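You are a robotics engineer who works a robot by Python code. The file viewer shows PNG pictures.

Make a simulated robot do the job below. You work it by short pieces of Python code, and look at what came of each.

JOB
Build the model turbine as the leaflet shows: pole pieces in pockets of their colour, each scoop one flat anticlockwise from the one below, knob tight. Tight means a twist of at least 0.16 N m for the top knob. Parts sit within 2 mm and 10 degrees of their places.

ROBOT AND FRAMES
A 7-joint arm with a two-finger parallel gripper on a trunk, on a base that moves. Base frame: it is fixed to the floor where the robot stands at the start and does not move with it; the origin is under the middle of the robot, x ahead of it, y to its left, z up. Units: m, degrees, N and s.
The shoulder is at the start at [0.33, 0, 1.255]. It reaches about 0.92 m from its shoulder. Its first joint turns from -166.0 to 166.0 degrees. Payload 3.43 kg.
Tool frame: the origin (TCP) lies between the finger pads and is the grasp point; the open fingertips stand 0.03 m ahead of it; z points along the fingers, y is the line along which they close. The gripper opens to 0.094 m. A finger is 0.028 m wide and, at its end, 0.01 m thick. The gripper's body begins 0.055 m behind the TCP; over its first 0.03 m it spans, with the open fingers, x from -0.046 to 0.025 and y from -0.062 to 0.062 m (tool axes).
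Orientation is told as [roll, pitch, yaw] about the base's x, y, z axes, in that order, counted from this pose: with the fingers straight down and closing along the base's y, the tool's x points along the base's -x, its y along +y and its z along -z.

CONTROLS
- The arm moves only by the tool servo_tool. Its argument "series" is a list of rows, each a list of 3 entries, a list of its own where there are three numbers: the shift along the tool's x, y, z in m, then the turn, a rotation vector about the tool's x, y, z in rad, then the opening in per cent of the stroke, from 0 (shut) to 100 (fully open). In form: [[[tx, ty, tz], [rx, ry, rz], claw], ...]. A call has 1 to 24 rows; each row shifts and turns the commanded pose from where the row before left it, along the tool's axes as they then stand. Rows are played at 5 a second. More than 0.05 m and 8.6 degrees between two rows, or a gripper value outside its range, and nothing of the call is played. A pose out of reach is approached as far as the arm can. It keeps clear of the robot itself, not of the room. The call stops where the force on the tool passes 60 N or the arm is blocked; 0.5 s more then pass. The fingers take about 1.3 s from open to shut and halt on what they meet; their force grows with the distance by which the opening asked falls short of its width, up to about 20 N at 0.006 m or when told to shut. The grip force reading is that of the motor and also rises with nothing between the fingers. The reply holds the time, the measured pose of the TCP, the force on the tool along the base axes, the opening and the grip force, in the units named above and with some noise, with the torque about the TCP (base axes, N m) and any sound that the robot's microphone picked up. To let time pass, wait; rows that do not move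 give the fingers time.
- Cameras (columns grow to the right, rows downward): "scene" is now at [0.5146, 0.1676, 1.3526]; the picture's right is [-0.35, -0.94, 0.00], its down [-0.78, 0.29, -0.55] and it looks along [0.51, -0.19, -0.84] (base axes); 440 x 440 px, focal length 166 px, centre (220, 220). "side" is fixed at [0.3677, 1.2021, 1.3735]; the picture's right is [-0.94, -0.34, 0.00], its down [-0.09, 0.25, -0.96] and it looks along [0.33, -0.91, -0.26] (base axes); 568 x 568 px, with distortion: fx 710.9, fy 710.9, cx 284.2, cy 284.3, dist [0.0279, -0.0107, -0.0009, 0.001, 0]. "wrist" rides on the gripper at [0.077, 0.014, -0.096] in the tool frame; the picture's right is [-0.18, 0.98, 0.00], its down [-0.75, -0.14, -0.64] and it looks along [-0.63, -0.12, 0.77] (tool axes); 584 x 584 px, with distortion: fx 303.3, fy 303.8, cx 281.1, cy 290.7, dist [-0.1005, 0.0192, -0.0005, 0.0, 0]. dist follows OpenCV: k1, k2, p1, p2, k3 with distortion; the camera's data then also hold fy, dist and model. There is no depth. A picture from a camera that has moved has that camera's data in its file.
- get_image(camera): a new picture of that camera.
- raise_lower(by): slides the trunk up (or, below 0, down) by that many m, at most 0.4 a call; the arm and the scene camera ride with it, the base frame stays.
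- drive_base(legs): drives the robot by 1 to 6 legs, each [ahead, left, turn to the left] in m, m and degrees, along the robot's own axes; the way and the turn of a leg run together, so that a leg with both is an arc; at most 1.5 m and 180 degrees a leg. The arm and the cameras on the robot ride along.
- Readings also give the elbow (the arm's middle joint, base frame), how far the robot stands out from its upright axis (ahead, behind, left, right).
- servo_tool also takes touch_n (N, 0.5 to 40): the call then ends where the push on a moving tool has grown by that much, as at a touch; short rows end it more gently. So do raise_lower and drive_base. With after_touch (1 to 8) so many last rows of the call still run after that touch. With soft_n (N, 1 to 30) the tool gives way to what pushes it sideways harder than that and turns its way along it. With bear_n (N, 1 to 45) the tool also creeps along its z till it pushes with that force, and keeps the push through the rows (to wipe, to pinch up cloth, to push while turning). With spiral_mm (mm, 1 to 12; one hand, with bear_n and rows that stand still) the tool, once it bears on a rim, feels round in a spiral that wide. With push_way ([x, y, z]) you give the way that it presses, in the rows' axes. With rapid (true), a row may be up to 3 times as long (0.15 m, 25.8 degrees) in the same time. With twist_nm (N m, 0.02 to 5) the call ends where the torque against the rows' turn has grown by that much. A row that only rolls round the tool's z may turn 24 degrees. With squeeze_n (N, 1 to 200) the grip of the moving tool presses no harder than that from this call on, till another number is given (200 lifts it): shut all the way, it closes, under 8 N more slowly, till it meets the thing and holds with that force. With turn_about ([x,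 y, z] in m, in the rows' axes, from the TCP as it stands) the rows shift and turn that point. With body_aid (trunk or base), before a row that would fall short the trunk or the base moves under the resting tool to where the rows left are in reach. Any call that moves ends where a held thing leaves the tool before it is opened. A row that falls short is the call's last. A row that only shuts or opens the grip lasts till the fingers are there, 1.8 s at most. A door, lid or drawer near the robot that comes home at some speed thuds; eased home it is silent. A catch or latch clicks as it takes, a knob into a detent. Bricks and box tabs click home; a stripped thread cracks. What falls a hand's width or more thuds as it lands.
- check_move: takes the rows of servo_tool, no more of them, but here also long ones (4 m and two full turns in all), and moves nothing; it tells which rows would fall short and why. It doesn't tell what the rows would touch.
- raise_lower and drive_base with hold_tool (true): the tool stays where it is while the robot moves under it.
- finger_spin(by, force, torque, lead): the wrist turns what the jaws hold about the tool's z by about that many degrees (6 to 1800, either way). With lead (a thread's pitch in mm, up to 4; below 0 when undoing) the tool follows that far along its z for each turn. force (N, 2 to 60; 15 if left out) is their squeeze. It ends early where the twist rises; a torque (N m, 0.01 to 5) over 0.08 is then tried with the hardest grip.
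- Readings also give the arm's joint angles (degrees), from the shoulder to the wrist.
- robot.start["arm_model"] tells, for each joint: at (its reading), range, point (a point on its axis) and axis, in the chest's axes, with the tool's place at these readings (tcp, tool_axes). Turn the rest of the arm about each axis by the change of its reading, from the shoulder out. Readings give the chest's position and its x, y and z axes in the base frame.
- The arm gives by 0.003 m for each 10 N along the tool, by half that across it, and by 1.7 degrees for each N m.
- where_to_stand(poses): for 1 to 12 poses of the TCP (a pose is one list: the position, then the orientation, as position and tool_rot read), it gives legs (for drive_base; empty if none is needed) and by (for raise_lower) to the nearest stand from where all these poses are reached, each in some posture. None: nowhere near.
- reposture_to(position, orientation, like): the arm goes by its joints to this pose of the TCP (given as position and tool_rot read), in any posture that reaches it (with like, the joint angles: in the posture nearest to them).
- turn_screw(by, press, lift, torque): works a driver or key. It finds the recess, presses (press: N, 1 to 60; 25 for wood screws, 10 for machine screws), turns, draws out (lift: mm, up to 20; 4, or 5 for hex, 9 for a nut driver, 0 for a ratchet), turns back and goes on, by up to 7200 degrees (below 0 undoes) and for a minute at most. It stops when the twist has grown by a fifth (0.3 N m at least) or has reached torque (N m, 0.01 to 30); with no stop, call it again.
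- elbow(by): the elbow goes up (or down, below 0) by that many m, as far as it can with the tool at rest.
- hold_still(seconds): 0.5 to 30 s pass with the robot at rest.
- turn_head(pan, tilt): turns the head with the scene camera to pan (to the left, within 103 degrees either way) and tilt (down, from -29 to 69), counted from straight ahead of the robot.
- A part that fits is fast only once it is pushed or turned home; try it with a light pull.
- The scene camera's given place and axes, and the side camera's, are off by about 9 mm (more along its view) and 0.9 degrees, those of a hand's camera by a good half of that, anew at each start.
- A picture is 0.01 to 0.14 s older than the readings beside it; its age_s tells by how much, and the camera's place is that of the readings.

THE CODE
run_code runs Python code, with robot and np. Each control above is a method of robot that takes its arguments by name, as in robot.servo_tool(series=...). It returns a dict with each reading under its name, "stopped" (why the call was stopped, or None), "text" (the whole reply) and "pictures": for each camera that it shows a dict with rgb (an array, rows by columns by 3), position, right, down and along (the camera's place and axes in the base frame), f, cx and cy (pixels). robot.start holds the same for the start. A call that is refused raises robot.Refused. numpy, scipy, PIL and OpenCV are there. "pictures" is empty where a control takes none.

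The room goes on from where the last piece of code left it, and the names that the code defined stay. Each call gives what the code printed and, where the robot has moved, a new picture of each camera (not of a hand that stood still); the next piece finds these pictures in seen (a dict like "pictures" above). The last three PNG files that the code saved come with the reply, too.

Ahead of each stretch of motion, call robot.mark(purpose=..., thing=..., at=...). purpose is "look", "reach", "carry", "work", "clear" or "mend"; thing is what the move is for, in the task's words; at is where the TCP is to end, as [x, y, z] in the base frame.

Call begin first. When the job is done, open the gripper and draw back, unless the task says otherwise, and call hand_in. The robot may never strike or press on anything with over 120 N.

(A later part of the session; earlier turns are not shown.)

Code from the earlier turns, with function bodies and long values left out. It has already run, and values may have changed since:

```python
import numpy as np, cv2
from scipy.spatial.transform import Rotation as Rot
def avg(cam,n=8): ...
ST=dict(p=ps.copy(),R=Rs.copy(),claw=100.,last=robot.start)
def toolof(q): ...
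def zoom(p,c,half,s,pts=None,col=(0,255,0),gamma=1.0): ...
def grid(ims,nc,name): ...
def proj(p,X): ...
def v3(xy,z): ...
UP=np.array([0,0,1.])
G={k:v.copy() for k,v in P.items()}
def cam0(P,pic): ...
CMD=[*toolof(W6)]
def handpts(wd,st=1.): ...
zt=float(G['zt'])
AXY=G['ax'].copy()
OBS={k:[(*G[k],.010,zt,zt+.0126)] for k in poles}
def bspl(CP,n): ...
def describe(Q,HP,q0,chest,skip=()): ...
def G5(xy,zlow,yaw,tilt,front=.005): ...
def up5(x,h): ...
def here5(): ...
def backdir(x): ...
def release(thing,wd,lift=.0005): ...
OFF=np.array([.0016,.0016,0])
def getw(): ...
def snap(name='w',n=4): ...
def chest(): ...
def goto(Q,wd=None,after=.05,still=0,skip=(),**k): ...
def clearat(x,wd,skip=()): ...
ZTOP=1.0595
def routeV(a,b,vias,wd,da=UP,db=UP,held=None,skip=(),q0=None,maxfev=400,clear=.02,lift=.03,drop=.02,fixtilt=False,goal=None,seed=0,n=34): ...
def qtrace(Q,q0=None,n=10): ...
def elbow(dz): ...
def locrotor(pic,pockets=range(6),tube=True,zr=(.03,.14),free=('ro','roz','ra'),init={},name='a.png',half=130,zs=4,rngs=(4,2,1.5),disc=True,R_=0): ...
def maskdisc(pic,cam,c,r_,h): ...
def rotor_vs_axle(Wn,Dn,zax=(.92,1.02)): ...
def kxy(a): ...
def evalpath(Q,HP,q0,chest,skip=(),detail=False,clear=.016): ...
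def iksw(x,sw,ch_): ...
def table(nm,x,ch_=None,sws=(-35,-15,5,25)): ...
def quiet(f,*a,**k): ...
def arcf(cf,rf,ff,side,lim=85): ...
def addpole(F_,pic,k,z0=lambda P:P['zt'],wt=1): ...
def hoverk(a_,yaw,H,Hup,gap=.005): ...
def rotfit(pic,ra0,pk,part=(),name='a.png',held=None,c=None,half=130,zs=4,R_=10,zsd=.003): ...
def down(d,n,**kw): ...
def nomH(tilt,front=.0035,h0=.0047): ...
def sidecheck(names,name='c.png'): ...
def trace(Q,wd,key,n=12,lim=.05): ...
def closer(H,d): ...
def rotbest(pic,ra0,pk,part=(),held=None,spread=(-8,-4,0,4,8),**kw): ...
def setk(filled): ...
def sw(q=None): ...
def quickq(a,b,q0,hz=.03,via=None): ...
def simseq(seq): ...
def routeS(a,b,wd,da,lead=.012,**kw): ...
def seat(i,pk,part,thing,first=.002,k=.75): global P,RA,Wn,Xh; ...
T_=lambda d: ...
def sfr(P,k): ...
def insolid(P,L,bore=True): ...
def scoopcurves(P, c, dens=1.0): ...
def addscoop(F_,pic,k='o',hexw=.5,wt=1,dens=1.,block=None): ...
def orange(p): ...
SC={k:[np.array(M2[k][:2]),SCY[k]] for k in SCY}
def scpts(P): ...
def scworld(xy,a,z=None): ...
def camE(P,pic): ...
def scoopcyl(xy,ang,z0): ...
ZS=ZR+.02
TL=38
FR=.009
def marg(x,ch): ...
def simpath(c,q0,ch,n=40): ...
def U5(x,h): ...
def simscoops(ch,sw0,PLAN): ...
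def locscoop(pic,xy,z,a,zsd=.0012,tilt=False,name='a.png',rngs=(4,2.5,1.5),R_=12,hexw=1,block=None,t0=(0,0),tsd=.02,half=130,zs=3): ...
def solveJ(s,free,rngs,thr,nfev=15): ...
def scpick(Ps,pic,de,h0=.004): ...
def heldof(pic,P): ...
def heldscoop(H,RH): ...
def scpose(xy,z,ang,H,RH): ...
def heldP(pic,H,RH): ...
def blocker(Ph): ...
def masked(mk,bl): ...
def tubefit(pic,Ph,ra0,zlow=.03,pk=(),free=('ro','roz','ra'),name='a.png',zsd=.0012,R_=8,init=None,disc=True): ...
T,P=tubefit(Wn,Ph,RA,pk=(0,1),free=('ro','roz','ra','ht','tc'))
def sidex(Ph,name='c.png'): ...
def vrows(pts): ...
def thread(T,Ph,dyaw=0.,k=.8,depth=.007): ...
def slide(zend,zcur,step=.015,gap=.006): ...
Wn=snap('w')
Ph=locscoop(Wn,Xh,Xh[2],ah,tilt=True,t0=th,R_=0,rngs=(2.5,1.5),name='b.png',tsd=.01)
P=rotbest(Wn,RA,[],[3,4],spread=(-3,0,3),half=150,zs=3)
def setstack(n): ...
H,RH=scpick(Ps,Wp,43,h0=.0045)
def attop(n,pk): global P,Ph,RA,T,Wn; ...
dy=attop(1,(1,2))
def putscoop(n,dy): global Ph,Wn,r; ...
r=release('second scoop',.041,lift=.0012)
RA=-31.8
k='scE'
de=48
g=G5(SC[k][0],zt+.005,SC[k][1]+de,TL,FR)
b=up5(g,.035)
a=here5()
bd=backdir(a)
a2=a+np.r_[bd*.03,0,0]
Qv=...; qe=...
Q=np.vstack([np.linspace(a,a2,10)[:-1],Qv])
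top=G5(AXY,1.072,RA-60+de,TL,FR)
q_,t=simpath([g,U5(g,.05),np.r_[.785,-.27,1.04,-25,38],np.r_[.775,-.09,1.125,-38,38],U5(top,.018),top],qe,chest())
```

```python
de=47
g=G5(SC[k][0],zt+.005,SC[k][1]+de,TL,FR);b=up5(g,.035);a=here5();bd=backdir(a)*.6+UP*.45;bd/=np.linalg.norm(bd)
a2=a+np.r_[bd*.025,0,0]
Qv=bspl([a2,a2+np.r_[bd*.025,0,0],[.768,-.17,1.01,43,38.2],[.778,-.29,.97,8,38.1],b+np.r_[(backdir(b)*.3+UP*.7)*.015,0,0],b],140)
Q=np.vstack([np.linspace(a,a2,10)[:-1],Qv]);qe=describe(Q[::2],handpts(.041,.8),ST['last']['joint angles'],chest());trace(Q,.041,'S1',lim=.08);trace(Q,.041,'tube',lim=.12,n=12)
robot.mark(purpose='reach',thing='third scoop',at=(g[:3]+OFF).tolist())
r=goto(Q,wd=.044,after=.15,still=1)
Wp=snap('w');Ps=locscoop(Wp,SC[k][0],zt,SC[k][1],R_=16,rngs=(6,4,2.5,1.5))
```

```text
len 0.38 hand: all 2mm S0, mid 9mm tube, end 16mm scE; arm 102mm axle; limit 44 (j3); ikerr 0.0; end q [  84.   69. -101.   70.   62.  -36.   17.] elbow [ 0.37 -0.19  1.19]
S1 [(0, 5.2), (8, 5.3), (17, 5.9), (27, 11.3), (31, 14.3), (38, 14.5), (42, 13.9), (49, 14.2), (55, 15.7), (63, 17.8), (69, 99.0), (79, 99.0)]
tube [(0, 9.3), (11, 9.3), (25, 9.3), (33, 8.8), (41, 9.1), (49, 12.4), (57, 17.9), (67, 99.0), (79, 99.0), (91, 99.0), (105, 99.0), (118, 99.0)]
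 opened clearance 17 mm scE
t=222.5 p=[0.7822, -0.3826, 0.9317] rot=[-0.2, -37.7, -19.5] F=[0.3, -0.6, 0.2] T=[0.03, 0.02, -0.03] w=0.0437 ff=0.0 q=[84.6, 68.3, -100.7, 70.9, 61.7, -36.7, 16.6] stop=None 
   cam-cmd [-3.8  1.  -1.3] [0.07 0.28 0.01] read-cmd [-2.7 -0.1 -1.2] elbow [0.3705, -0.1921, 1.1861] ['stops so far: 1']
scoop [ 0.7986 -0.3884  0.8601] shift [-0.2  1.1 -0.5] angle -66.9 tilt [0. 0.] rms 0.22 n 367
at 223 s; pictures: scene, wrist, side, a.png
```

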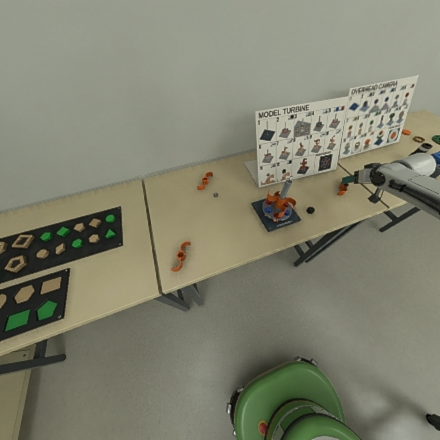

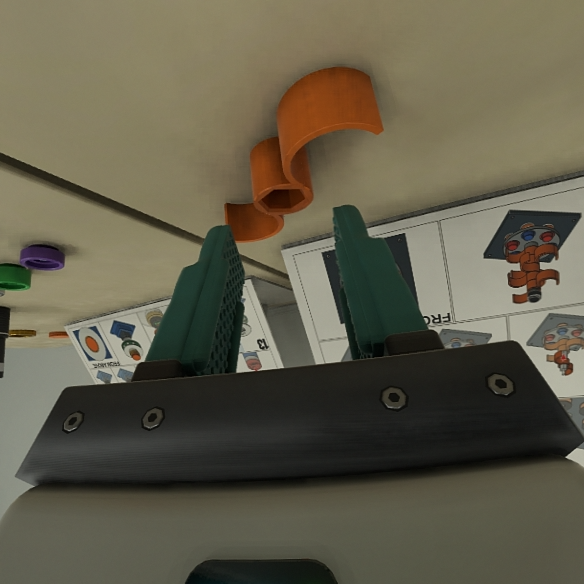

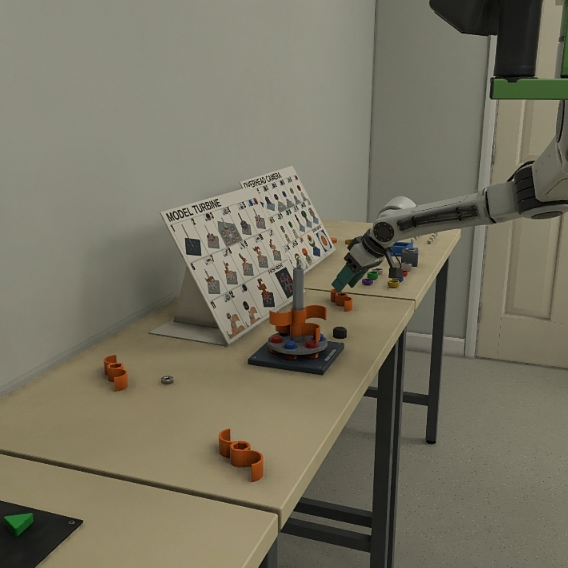

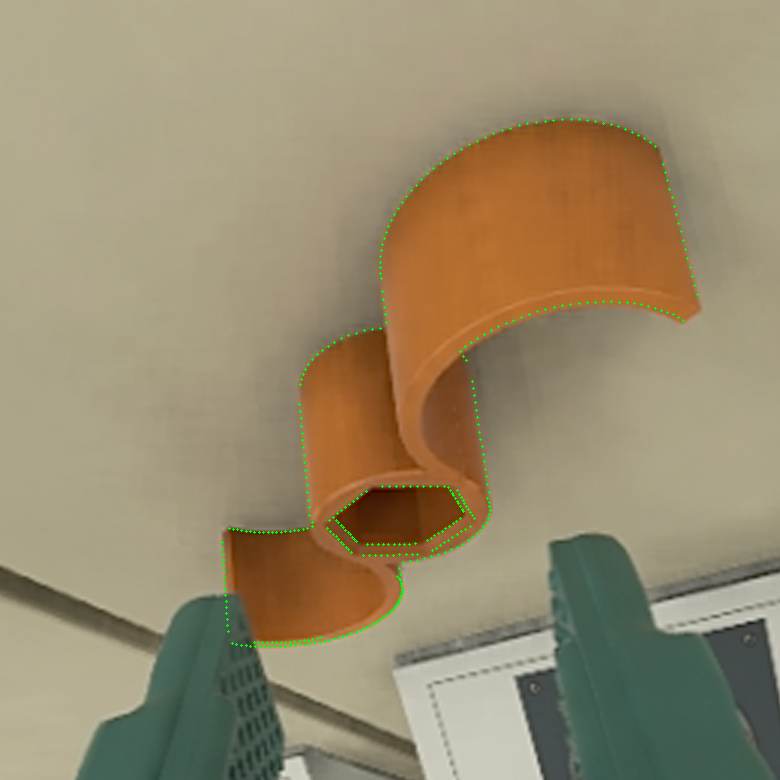

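```python
H,RH=scpick(Ps,Wp,47,h0=.005)
OBS.pop('scE',None)
def stackangle(n,name='c.png'):
    D=avg('side',4);D['name']='D';cm=cam0(G,D);om=orange(D);c=proj(cm,v3(AXY,ZS+.013*n)).round().astype(int);s=4;hw=50
    sub=cv2.resize(om[c[1]-hw:c[1]+hw,c[0]-hw:c[0]+hw].astype(np.float32),None,fx=s,fy=s,interpolation=cv2.INTER_LINEAR);out=[]
    g=np.stack(np.meshgrid(np.arange(-.058,.058,.0006),np.arange(-.024,.024,.0006),np.linspace(.0005,.0255,44),indexing='ij'),-1).reshape(-1,3);g=g[insolid(G,g)]
    def rend(a):
        m=np.zeros_like(sub)
        for j in range(n):
            u=((proj(cm,g@Rot.from_euler('z',a+60*j,degrees=True).as_matrix().T+v3(AXY,ZS+.026*j))-c+hw+.5)*s).astype(int);m[u[:,1],u[:,0]]=1
        return cv2.morphologyEx(m,cv2.MORPH_CLOSE,np.ones((3,3)))
    A=RA+np.arange(-24,25,3.);e=[np.abs(rend(a)-sub).sum() for a in A];a=A[np.argmin(e)];A=a+np.arange(-3,3.1,1);e=[np.abs(rend(a)-sub).sum() for a in A];a=float(A[np.argmin(e)])
    cs,_=cv2.findContours(rend(a).astype(np.uint8),cv2.RETR_LIST,cv2.CHAIN_APPROX_NONE);pts=np.vstack([q[::3,0] for q in cs])/s-.5+c-hw+.5/s
    if name: grid([zoom(D,c,hw,7,pts,gamma=.8)],1,name)
    print('stack angle',a);return a
ra=stackangle(2)
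h=scpose(AXY,ZTOP+.007,RA-60,H,RH);a=here5();HS=heldscoop(H,RH);print(h)
Q=bspl([a,U5(a,.05),np.r_[.785,-.28,1.04,a[3]*.8+h[3]*.2,a[4]],np.r_[.778,-.10,1.128,a[3]*.25+h[3]*.75,h[4]],U5(h,.018),h],150)
qe=describe(Q[::2],np.vstack([handpts(.0276,.8),HS]),ST['last']['joint angles'],chest());print(sw(qe));qtrace(Q)
```

```text
t=224.4 p=[0.7854, -0.3823, 0.8974] rot=[-0.1, -38.0, -19.7] F=[-1.0, -1.0, 0.1] T=[-0.02, 0.0, 0.02] w=0.0437 ff=0.2 q=[82.0, 65.7, -101.4, 65.1, 62.0, -33.0, 14.7] stop=None 
   cam-cmd [-1.9 -0.5 -1. ] [-0.05  0.02  0.14] read-cmd [-2.7 -0.2 -1.1] elbow [0.3831, -0.1843, 1.1729] ['stops so far: 1']
t=225.4 p=[0.7857, -0.3826, 0.8974] rot=[-0.1, -37.8, -19.7] F=[0.2, -0.8, 0.1] T=[0.04, 0.03, 0.01] w=0.0276 ff=20.1 q=[81.9, 65.7, -101.4, 65.0, 62.1, -33.0, 14.6] stop=None 
scoop [ 0.7997 -0.3899  0.8596] shift [ 1.1 -1.5 -0.5] angle -66.6 tilt [0.3 0.3] rms 0.25 n 305
in hand [ 0.0109 -0.      0.0395] front/height mm [8.3 5.6] tilt 38.4 side lean -0.2
stack angle -33.8
[  0.7769  -0.0156   1.1042 -44.9712  38.3507]
 len 0.46 hand: all -0mm table, mid 21mm axle, end 8mm axle; arm 147mm table; limit 8 (j6); ikerr 0.1; end q [  69.   67.  -96.  130.   30. -107.   96.] elbow [ 0.46 -0.16  1.18]
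-22.2
[[82, 66, -101, 65, 62, -33, 15], [86, 68, -100, 76, 56, -39, 23], [90, 69, -99, 88, 49, -47, 34], [91, 70, -98, 101, 42, -57, 46], [91, 70, -97, 111, 38, -68, 57], [87, 70, -96, 120, 34, -80, 69], [82, 70, -95, 126, 33, -91, 78], [76, 70, -94, 129, 32, -100, 87], [71, 69, -95, 131, 32, -106, 93], [69, 67, -96, 130, 30, -107, 96]]
at 225 s; pictures: scene, wrist, side, b.png, c.png
```

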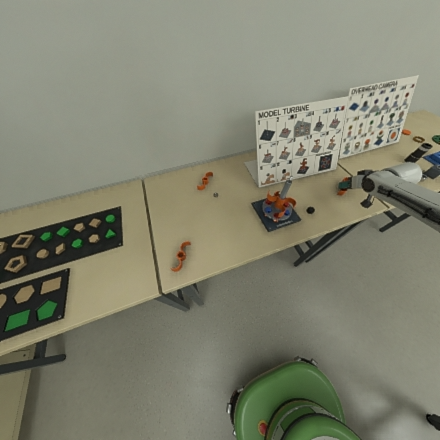

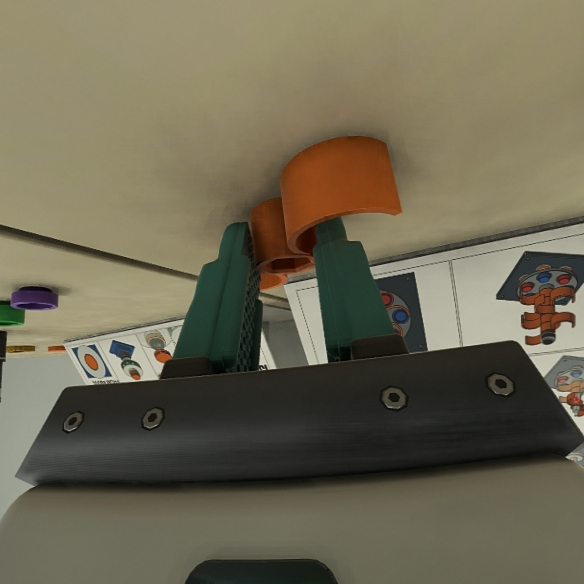

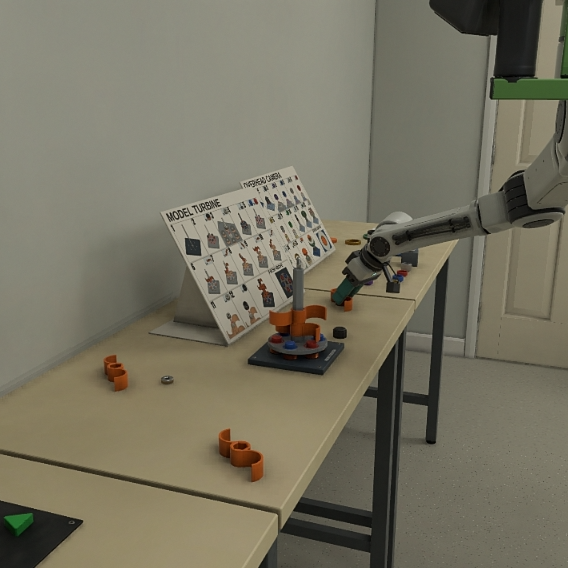

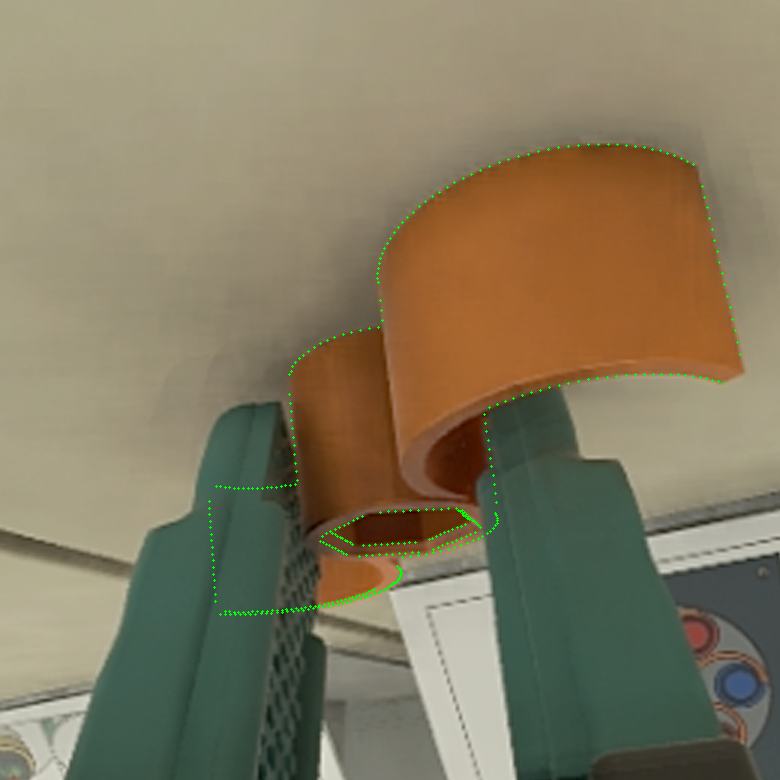

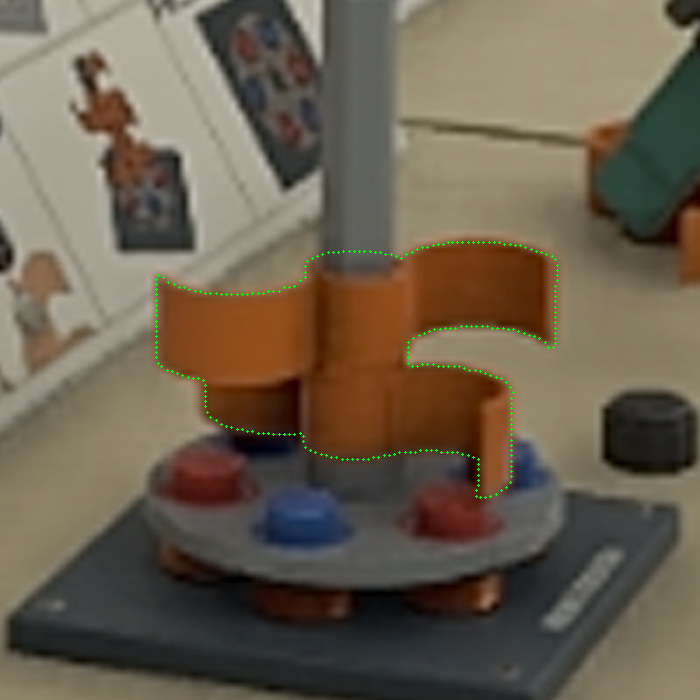

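```python
robot.mark(purpose='carry',thing='third scoop',at=(scpose(AXY,ZS+.052,RA-60,H,RH)[:3]+OFF).tolist())
r=goto(Q,still=1)
dy=attop(2,())
def stackw(n):
    Pl=locscoop(Wn,T[:2],T[2]-.1518+.02+.026*(n-1),RA+60*(n-1),R_=0,hexw=0,block=blocker(Ph),zsd=.002,name='b.png',half=170,zs=3,rngs=(5,3,2,1.5))
    print('held minus top of stack: %.1f deg'%(np.degrees(Ph['oa']-Pl['oa'])%180),((Ph['oc']-Pl['oc'])*1e3).round(1),'dz %.1f'%((Ph['oz']-Pl['oz'])*1e3));return Pl
Pl=stackw(2)
```

```text
t=228.6 p=[0.7754, -0.0149, 1.1056] rot=[0.2, -38.3, -45.0] F=[0.4, 1.0, -0.3] T=[0.0, -0.01, 0.02] w=0.0276 ff=20.3 q=[70.0, 71.2, -98.8, 131.3, 32.1, -104.7, 99.3] stop=None 
   cam-cmd [-3.3 -2.7  1.3] [-0.01 -0.11  0.08] read-cmd [-3.1 -0.9  1.4] elbow [0.4525, -0.175, 1.2071] ['stops so far: 1']
scoop [ 0.7851 -0.0296  1.0677] shift [ 0.1 -0.  -0.1] angle -91.5 tilt [ 0.1 -0.3] rms 0.20 n 282
tube top [ 0.  -2.7  2.5] angle -31.7 e [-0.    0.    0.06] rms 0.18 n 190 {}
hub - tube [-3.0582 -0.0178 27.1778] turn needed -0.2 scoop angle - first scoop 120.2
scoop [ 0.7877 -0.0296  0.9323] shift [-0.5 -0.  -2.4] angle 27.8 tilt [0. 0.] rms 0.38 n 244
held minus top of stack: 60.6 deg [-2.6  0. ] dz 135.4
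at 229 s; pictures: scene, wrist, side, a.png, b.png
```

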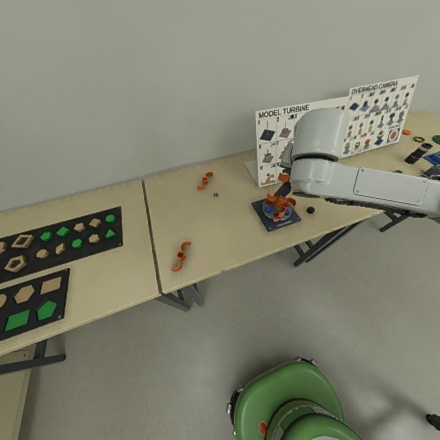

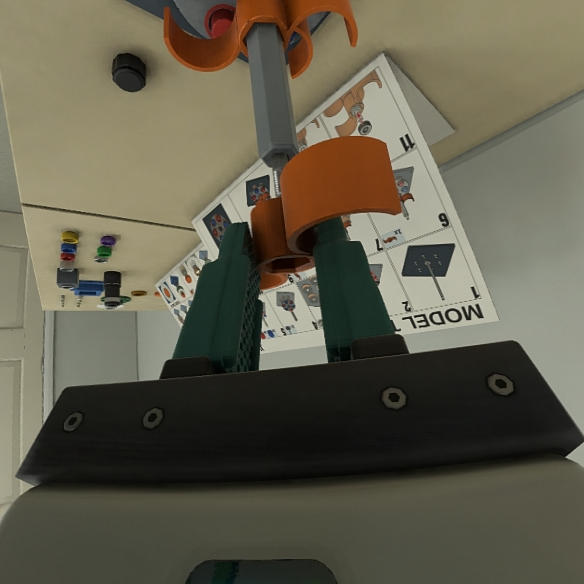

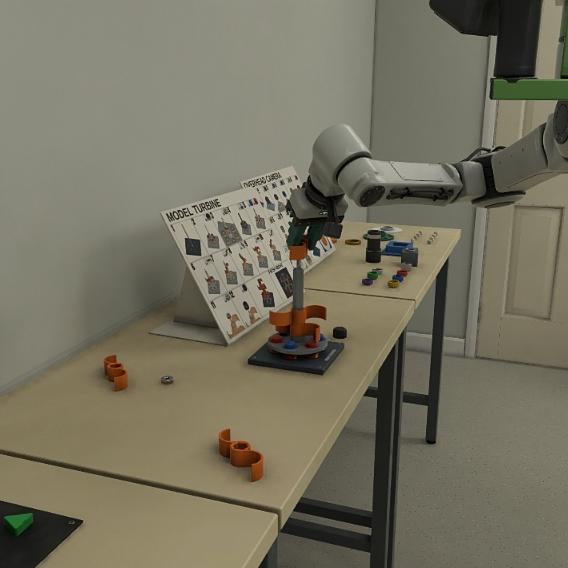

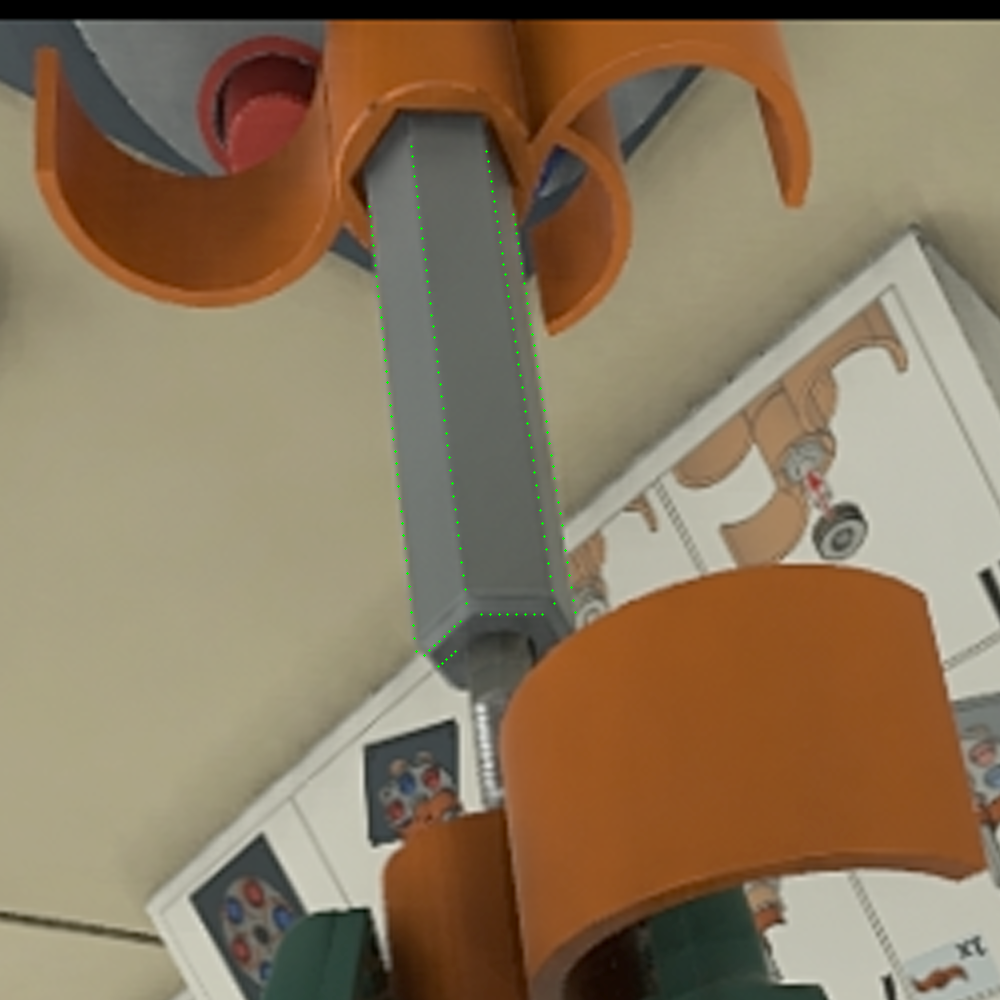

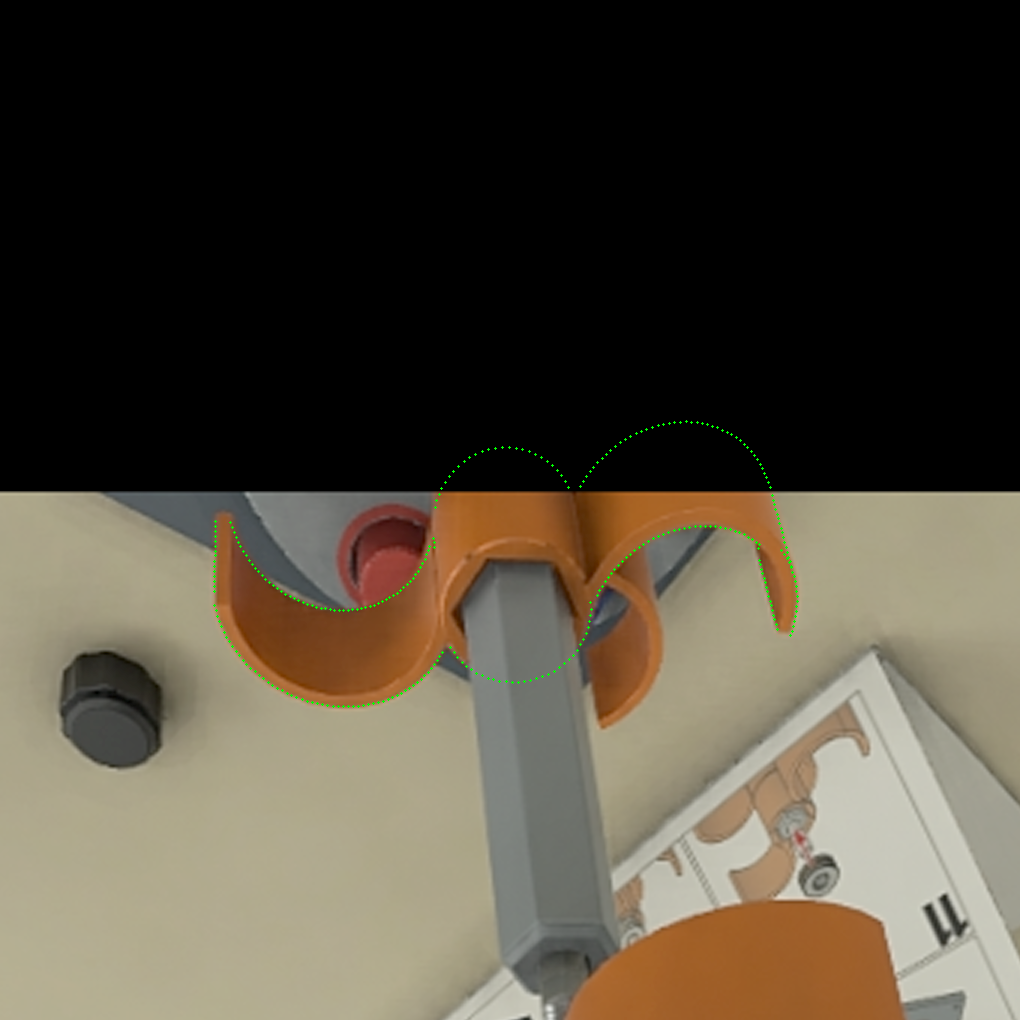

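```python
T=np.r_[Pl['oc'],Pl['oz']-.046+.1518];T[:2]=Ph['oc']+(T[:2]-Ph['oc'])*.85
putscoop(2,dy)
```

```text
t=230.6 p=[0.7769, -0.0165, 1.0689] rot=[0.3, -38.3, -44.9] F=[0.9, 0.6, -0.9] T=[0.0, 0.0, -0.02] w=0.0276 ff=19.9 q=[70.7, 68.2, -103.3, 128.6, 27.0, -101.6, 99.1] stop=None 
   cam-cmd [-3.4 -2.3  2.1] [ 0.15 -0.22  0.2 ] read-cmd [-3.4 -2.5  1.3] elbow [0.4477, -0.1659, 1.1838] ['stops so far: 1']
hub bottom 1.0309413721851461
t=232.2 p=[0.7779, -0.0159, 1.0018] rot=[0.3, -38.3, -44.9] F=[0.1, 0.1, -0.3] T=[0.04, -0.02, 0.0] w=0.0276 ff=20.1 q=[72.0, 63.1, -110.6, 122.7, 18.9, -95.5, 99.2] stop=None 
   cam-cmd [-2.6 -2.7  1.5] [ 0.07 -0.17  0.19] read-cmd [-2.4 -1.9  0.9] elbow [0.4363, -0.1529, 1.1519] ['stops so far: 1']
t=233.7 p=[0.7766, -0.0164, 0.9965] rot=[0.5, -38.5, -44.8] F=[0.5, 0.4, 2.1] T=[0.0, -0.02, -0.02] w=0.0276 ff=20.1 q=[72.4, 62.5, -111.4, 122.2, 17.7, -94.6, 99.1] stop=stopped in row 4: the force on the tool changed by as much as was asked; the commanded pose now lies on the row's line, as far along as the tool got 
   cam-cmd [-3.8 -2.5 -0.1] [ 0.21 -0.46  0.39] read-cmd [-3.7 -2.4  0.1] elbow [0.4334, -0.1521, 1.1466] ['stops so far: 1']
last sank 4.5
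scoop [ 0.7865 -0.0291  0.9587] shift [0. 0. 0.] angle -91.3 tilt [ 0.3 -0.6] rms 0.24 n 203
scoop [ 0.7867 -0.0288  0.9324] shift [ 0.2  0.3 -0.3] angle -152.2 tilt [0. 0.] rms 0.29 n 158
step up 26.3 mm, turn 60.9, off axis [-0.2415 -0.2693]
at 234 s; pictures: scene, wrist, side, b.png
```

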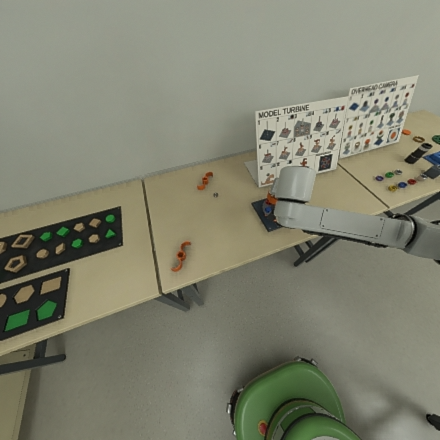

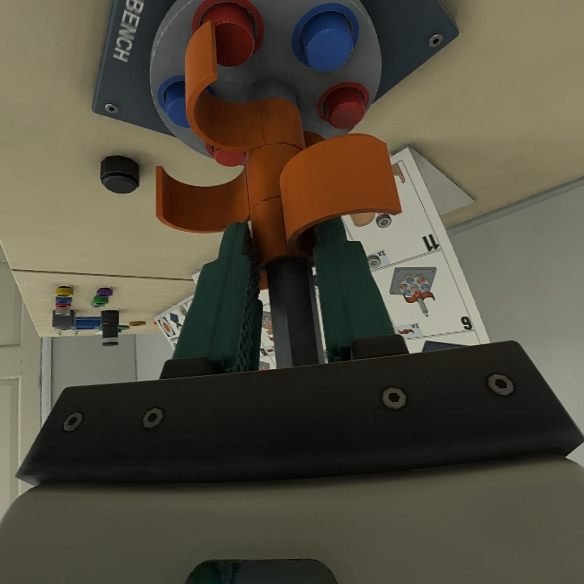

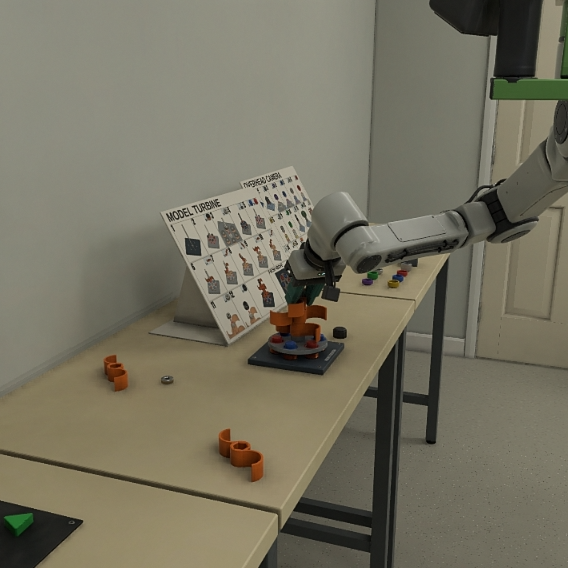

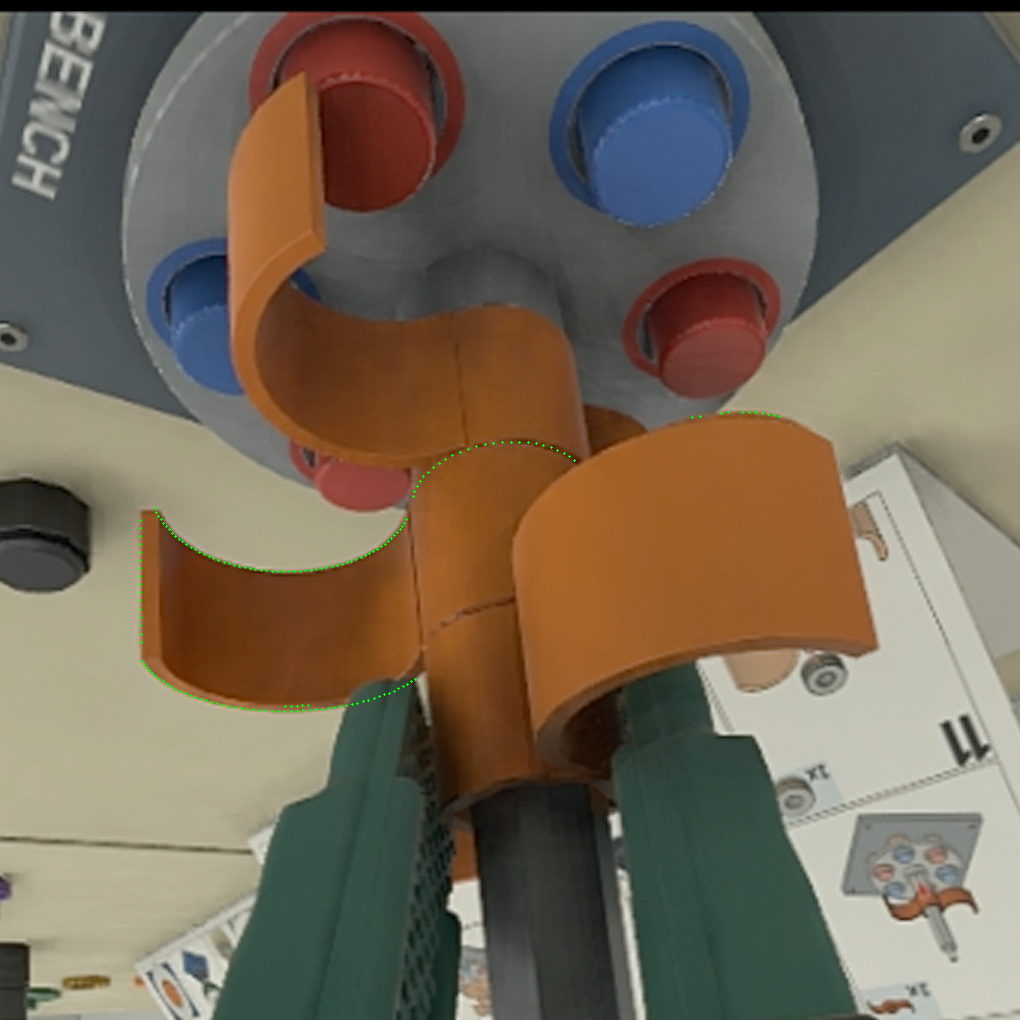

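```python
r=release('third scoop',.041,lift=.0008)
setstack(3)
def simrest(PL,n0):
    q=ST['last']['joint angles'];e=here5();ch=chest();s=''
    for n,(k,de,ax) in enumerate(PL):
        g=G5(SC[k][0],zt+.005,SC[k][1]+de,TL,FR);bd=backdir(e)*.6+UP*.45
        mid=(e+g)/2+[0,0,.06,0,0]
        if e[3]>0: mid[:2]=[.74,.07]
        q,t=simpath([e,e+np.r_[bd*.04,0,0],e+np.r_[bd*.07,0,0],mid,U5(g,.05),g],q,ch);s+=f' to {k}{t}'
        top=G5(AXY,1.072,ax+de,TL,FR);e=G5(AXY,ZS+.005+.026*(n+n0),ax+de,TL,FR);m=(g+top)/2;m[2]=top[2]
        q,t=simpath([g,U5(g,.06),m,U5(top,.02),top],q,ch);s+=f' top{t}';q,t=simpath([top,top*.7+e*.3,top*.3+e*.7,e],q,ch,10);s+=f' down{t}\n'
    print(s)
print(sw())
simrest([('scC',45,RA),('scA',44,RA+60)],3);simrest([('scA',45,RA),('scC',44,RA+60)],3)
```

```text
t=234.5 p=[0.7767, -0.0182, 0.9962] rot=[0.2, -38.0, -45.1] F=[-0.1, 0.7, -1.2] T=[-0.03, -0.03, 0.02] w=0.0408 ff=0.0 q=[72.3, 62.5, -110.8, 122.0, 18.6, -95.1, 99.0] stop=None 
   cam-cmd [-2.2 -3.8 -0.1] [ 0.37  0.22 -0.02] read-cmd [-3.6 -4.2 -1. ] elbow [0.4315, -0.1516, 1.146] ['stops so far: 1']
-19.4
 to scC[13 j6 q6<-52 sw -16] top[15 j4 q6<-52 sw -3] down[16 j4 q6<-51 sw -7]
 to scA[9 j4 q6<-51 sw -44] top[7 j4 q6<-50 sw -3] down[41 j2 q6<-66 sw -3]

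 to scA[8 j6 q6<-95 sw -26] top[4 j4 q6<-51 sw 0] down[16 j4 q6<-48 sw -4]
 to scC[11 j4 q6<-48 sw -22] top[37 j4 q6<-47 sw -3] down[41 j2 q6<-66 sw -3]
at 235 s; pictures: scene, wrist, side
```

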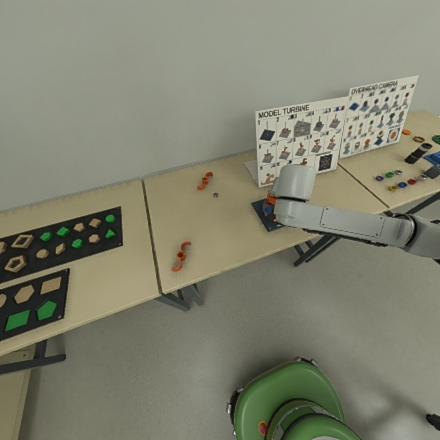

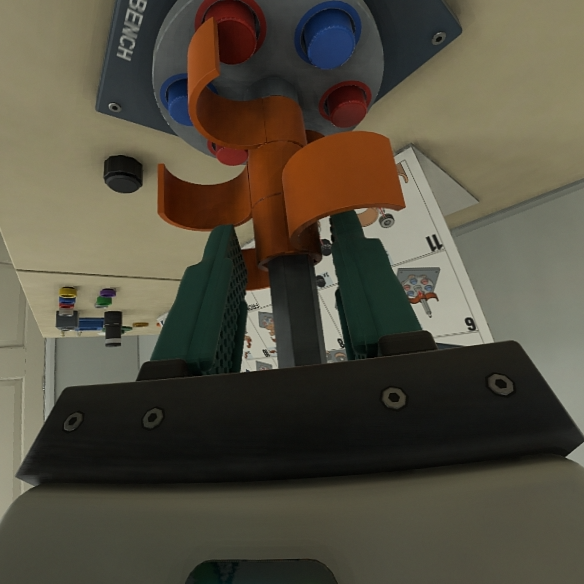

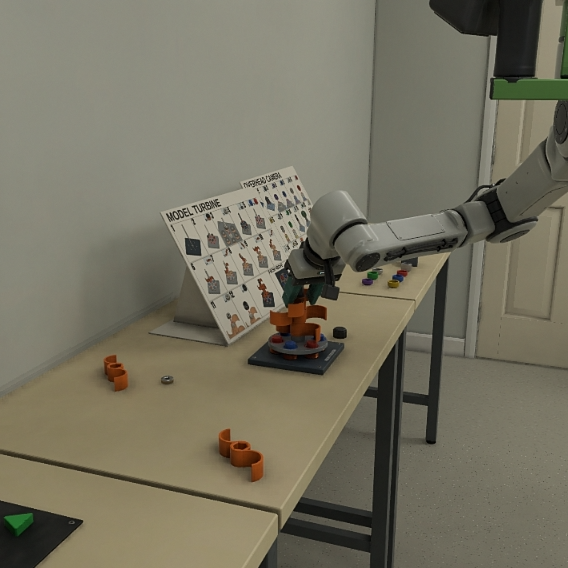

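```python
k,de='scC',45
g=G5(SC[k][0],zt+.005,SC[k][1]+de,TL,FR);b=up5(g,.035);a=here5();bd=backdir(a)*.7+UP*.35;bd/=np.linalg.norm(bd)
a2=a+np.r_[bd*.028,0,0]
Qv,qe=routeV(a2,b,[[[.80,.085,1.05,-38,38],[.95,.17,.98,-23,38]]],.041,da=bd,db=backdir(b)*.5+UP*.5,lift=.035,drop=.015,clear=.026,maxfev=150);print(sw(qe))
Q=np.vstack([np.linspace(a,a2,10)[:-1],Qv]);trace(Q,.041,'S2',lim=.1);trace(Q,.041,'tube',lim=.12,n=12);trace(Q,.041,'axle',lim=.14,n=12);qtrace(Q)
```

```text
[0.7]
cost 0.455 vias [[0.755, 0.123, 1.021, -45.153, 37.802], [0.983, 0.149, 0.98, -21.219, 38.67]]
 len 0.41 hand: all 7mm tube, mid 11mm tube, end 16mm scC; arm 102mm axle; limit 7 (j6); ikerr 0.1; end q [  19.   67. -100.   58.   34.  -56.   79.] elbow [0.63 0.07 1.18]
-14.8
S2 [(0, 4.8), (12, 4.9), (28, 13.6), (36, 18.1), (44, 19.6), (51, 99.0), (58, 99.0), (64, 99.0), (72, 99.0), (80, 99.0), (89, 99.0), (99, 99.0)]
tube [(0, 8.8), (16, 8.8), (30, 8.7), (41, 7.2), (49, 7.1), (58, 11.5), (66, 18.8), (76, 99.0), (85, 99.0), (97, 99.0), (107, 99.0), (119, 99.0)]
axle [(0, 15.3), (19, 15.3), (34, 14.8), (44, 13.4), (55, 15.9), (64, 99.0), (74, 99.0), (85, 99.0), (99, 99.0), (111, 99.0), (124, 99.0), (139, 99.0)]
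[[72, 63, -111, 122, 18, -96, 99], [71, 64, -108, 128, 21, -102, 100], [66, 63, -107, 129, 21, -107, 103], [58, 61, -106, 126, 21, -108, 105], [51, 62, -104, 117, 22, -102, 103], [45, 64, -103, 106, 23, -92, 98], [38, 66, -101, 92, 26, -79, 91], [30, 67, -100, 78, 29, -69, 85], [23, 67, -100, 66, 32, -61, 81], [19, 67, -100, 58, 34, -56, 79]]
at 235 s; pictures: none, as the robot has not moved
```

```python
a2=a+np.r_[bd*.042,0,0]
Qv=bspl([a2,a2+np.r_[bd*.028,0,0],[.77,.115,1.035,-42,38],[.96,.175,.985,-22,38.3],b+np.r_[(backdir(b)*.5+UP*.5)*.015,0,0],b],150)
Q=np.vstack([np.linspace(a,a2,10)[:-1],Qv]);qe=describe(Q[::2],handpts(.041,.8),ST['last']['joint angles'],chest());trace(Q,.041,'tube',lim=.12,n=12)
robot.mark(purpose='reach',thing='fourth scoop',at=(g[:3]+OFF).tolist())
r=goto(Q,wd=.045,after=.18,still=1,step=.035)
Wp=snap('w');Ps=locscoop(Wp,SC[k][0],zt,SC[k][1],R_=16,rngs=(6,4,2.5,1.5))
```

```text
len 0.45 hand: all 5mm S2, mid 9mm tube, end 16mm scC; arm 107mm axle; limit 7 (j6); ikerr 0.1; end q [ 19.  67. -99.  58.  34. -56.  79.] elbow [0.63 0.07 1.18]
tube [(0, 8.8), (23, 8.8), (44, 9.1), (51, 8.9), (59, 8.9), (65, 11.3), (71, 16.8), (78, 99.0), (87, 99.0), (96, 99.0), (106, 99.0), (119, 99.0)]
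 opened clearance 18 mm scC
t=238.4 p=[1.041, 0.1978, 0.9326] rot=[0.0, -37.8, -16.4] F=[-0.9, 0.1, 1.0] T=[0.01, -0.03, 0.01] w=0.0448 ff=0.1 q=[18.9, 66.1, -99.1, 58.7, 33.5, -57.0, 79.2] stop=None 
   cam-cmd [-2.6 -2.4 -0. ] [-0.05  0.19 -0.11] read-cmd [-2.7 -2.  -0.3] elbow [0.6308, 0.0685, 1.1722] ['stops so far: 1']
scoop [1.0588 0.1928 0.8605] shift [ 0.9 -0.8 -0.1] angle -59.3 tilt [0. 0.] rms 0.25 n 386
at 238 s; pictures: scene, wrist, side, a.png
```

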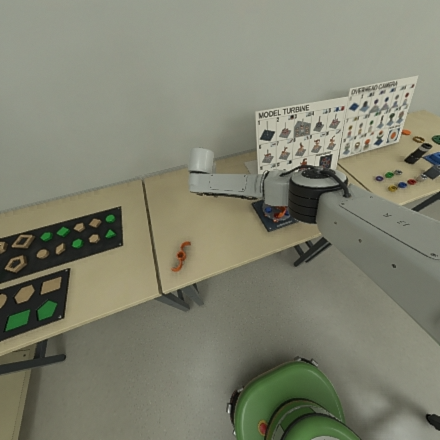

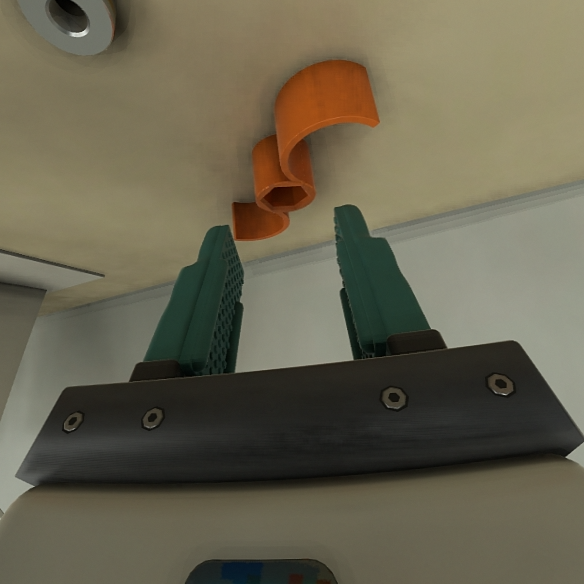

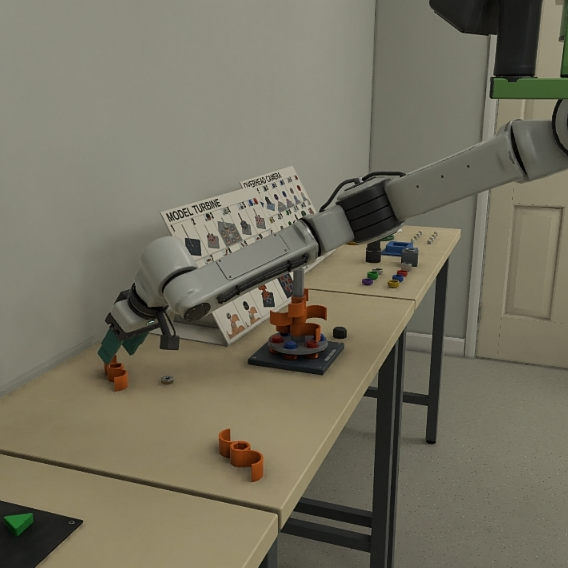

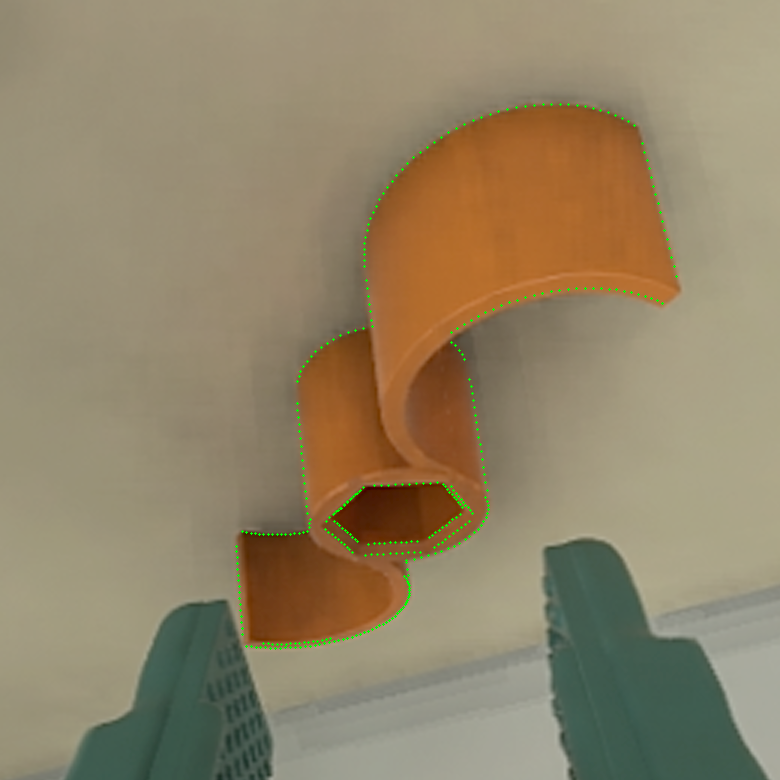

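```python
WW=Wp
H,RH=scpick(Ps,Wp,45,h0=.005)
OBS.pop('scC',None)
ra=stackangle(3)
h=scpose(AXY,ZTOP+.007,RA,H,RH);a=here5();HS=heldscoop(H,RH);print(h)
Q=bspl([a,U5(a,.05),np.r_[.96,.14,1.04,a[3]*.7+h[3]*.3,a[4]],np.r_[.84,.03,1.125,a[3]*.2+h[3]*.8,h[4]],U5(h,.018),h],150)
qe=describe(Q[::2],np.vstack([handpts(.0276,.8),HS]),ST['last']['joint angles'],chest());print(sw(qe));qtrace(Q)
```

```text
t=240.3 p=[1.044, 0.1984, 0.8985] rot=[-0.1, -37.8, -14.4] F=[0.2, 0.5, 0.4] T=[0.04, 0.01, 0.02] w=0.0448 ff=0.0 q=[16.0, 63.5, -99.4, 51.3, 33.2, -50.9, 77.0] stop=None 
   cam-cmd [-3.1 -1.7  0.6] [-0.06  0.1  -0.14] read-cmd [-2.8 -2.2  0.8] elbow [0.6266, 0.0905, 1.1591] ['stops so far: 1']
t=241.4 p=[1.0446, 0.1998, 0.8968] rot=[-0.2, -37.6, -13.9] F=[0.0, -0.5, 1.3] T=[0.0, 0.01, -0.02] w=0.0278 ff=20.1 q=[15.9, 63.5, -99.3, 51.0, 33.3, -50.6, 76.6] stop=None 
scoop [1.058  0.1932 0.8589] shift [-0.8  0.5 -1.5] angle -59.2 tilt [0.1 0.3] rms 0.25 n 308
in hand [0.0103 0.0001 0.0396] front/height mm [8.8 5.4] tilt 38.1 side lean -0.4
stack angle -31.8
[ 0.7723 -0.0307  1.1041 13.3233 38.1194]
 len 0.45 hand: all -1mm table, mid 24mm axle, end 8mm axle; arm 102mm axle; limit 15 (j4); ikerr 0.1; end q [  88.   81. -102.  131.   53.  -55.   39.] elbow [ 0.35 -0.22  1.27]
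-5.4
[[15, 64, -99, 50, 34, -50, 77], [23, 66, -99, 64, 33, -58, 76], [33, 69, -99, 81, 33, -64, 74], [43, 71, -99, 95, 34, -67, 71], [53, 74, -99, 107, 37, -68, 67], [63, 77, -99, 117, 41, -67, 61], [71, 79, -99, 124, 46, -64, 55], [79, 81, -99, 128, 50, -61, 48], [85, 82, -100, 131, 53, -57, 42], [88, 81, -102, 131, 53, -55, 39]]
at 241 s; pictures: scene, wrist, side, b.png, c.png
```

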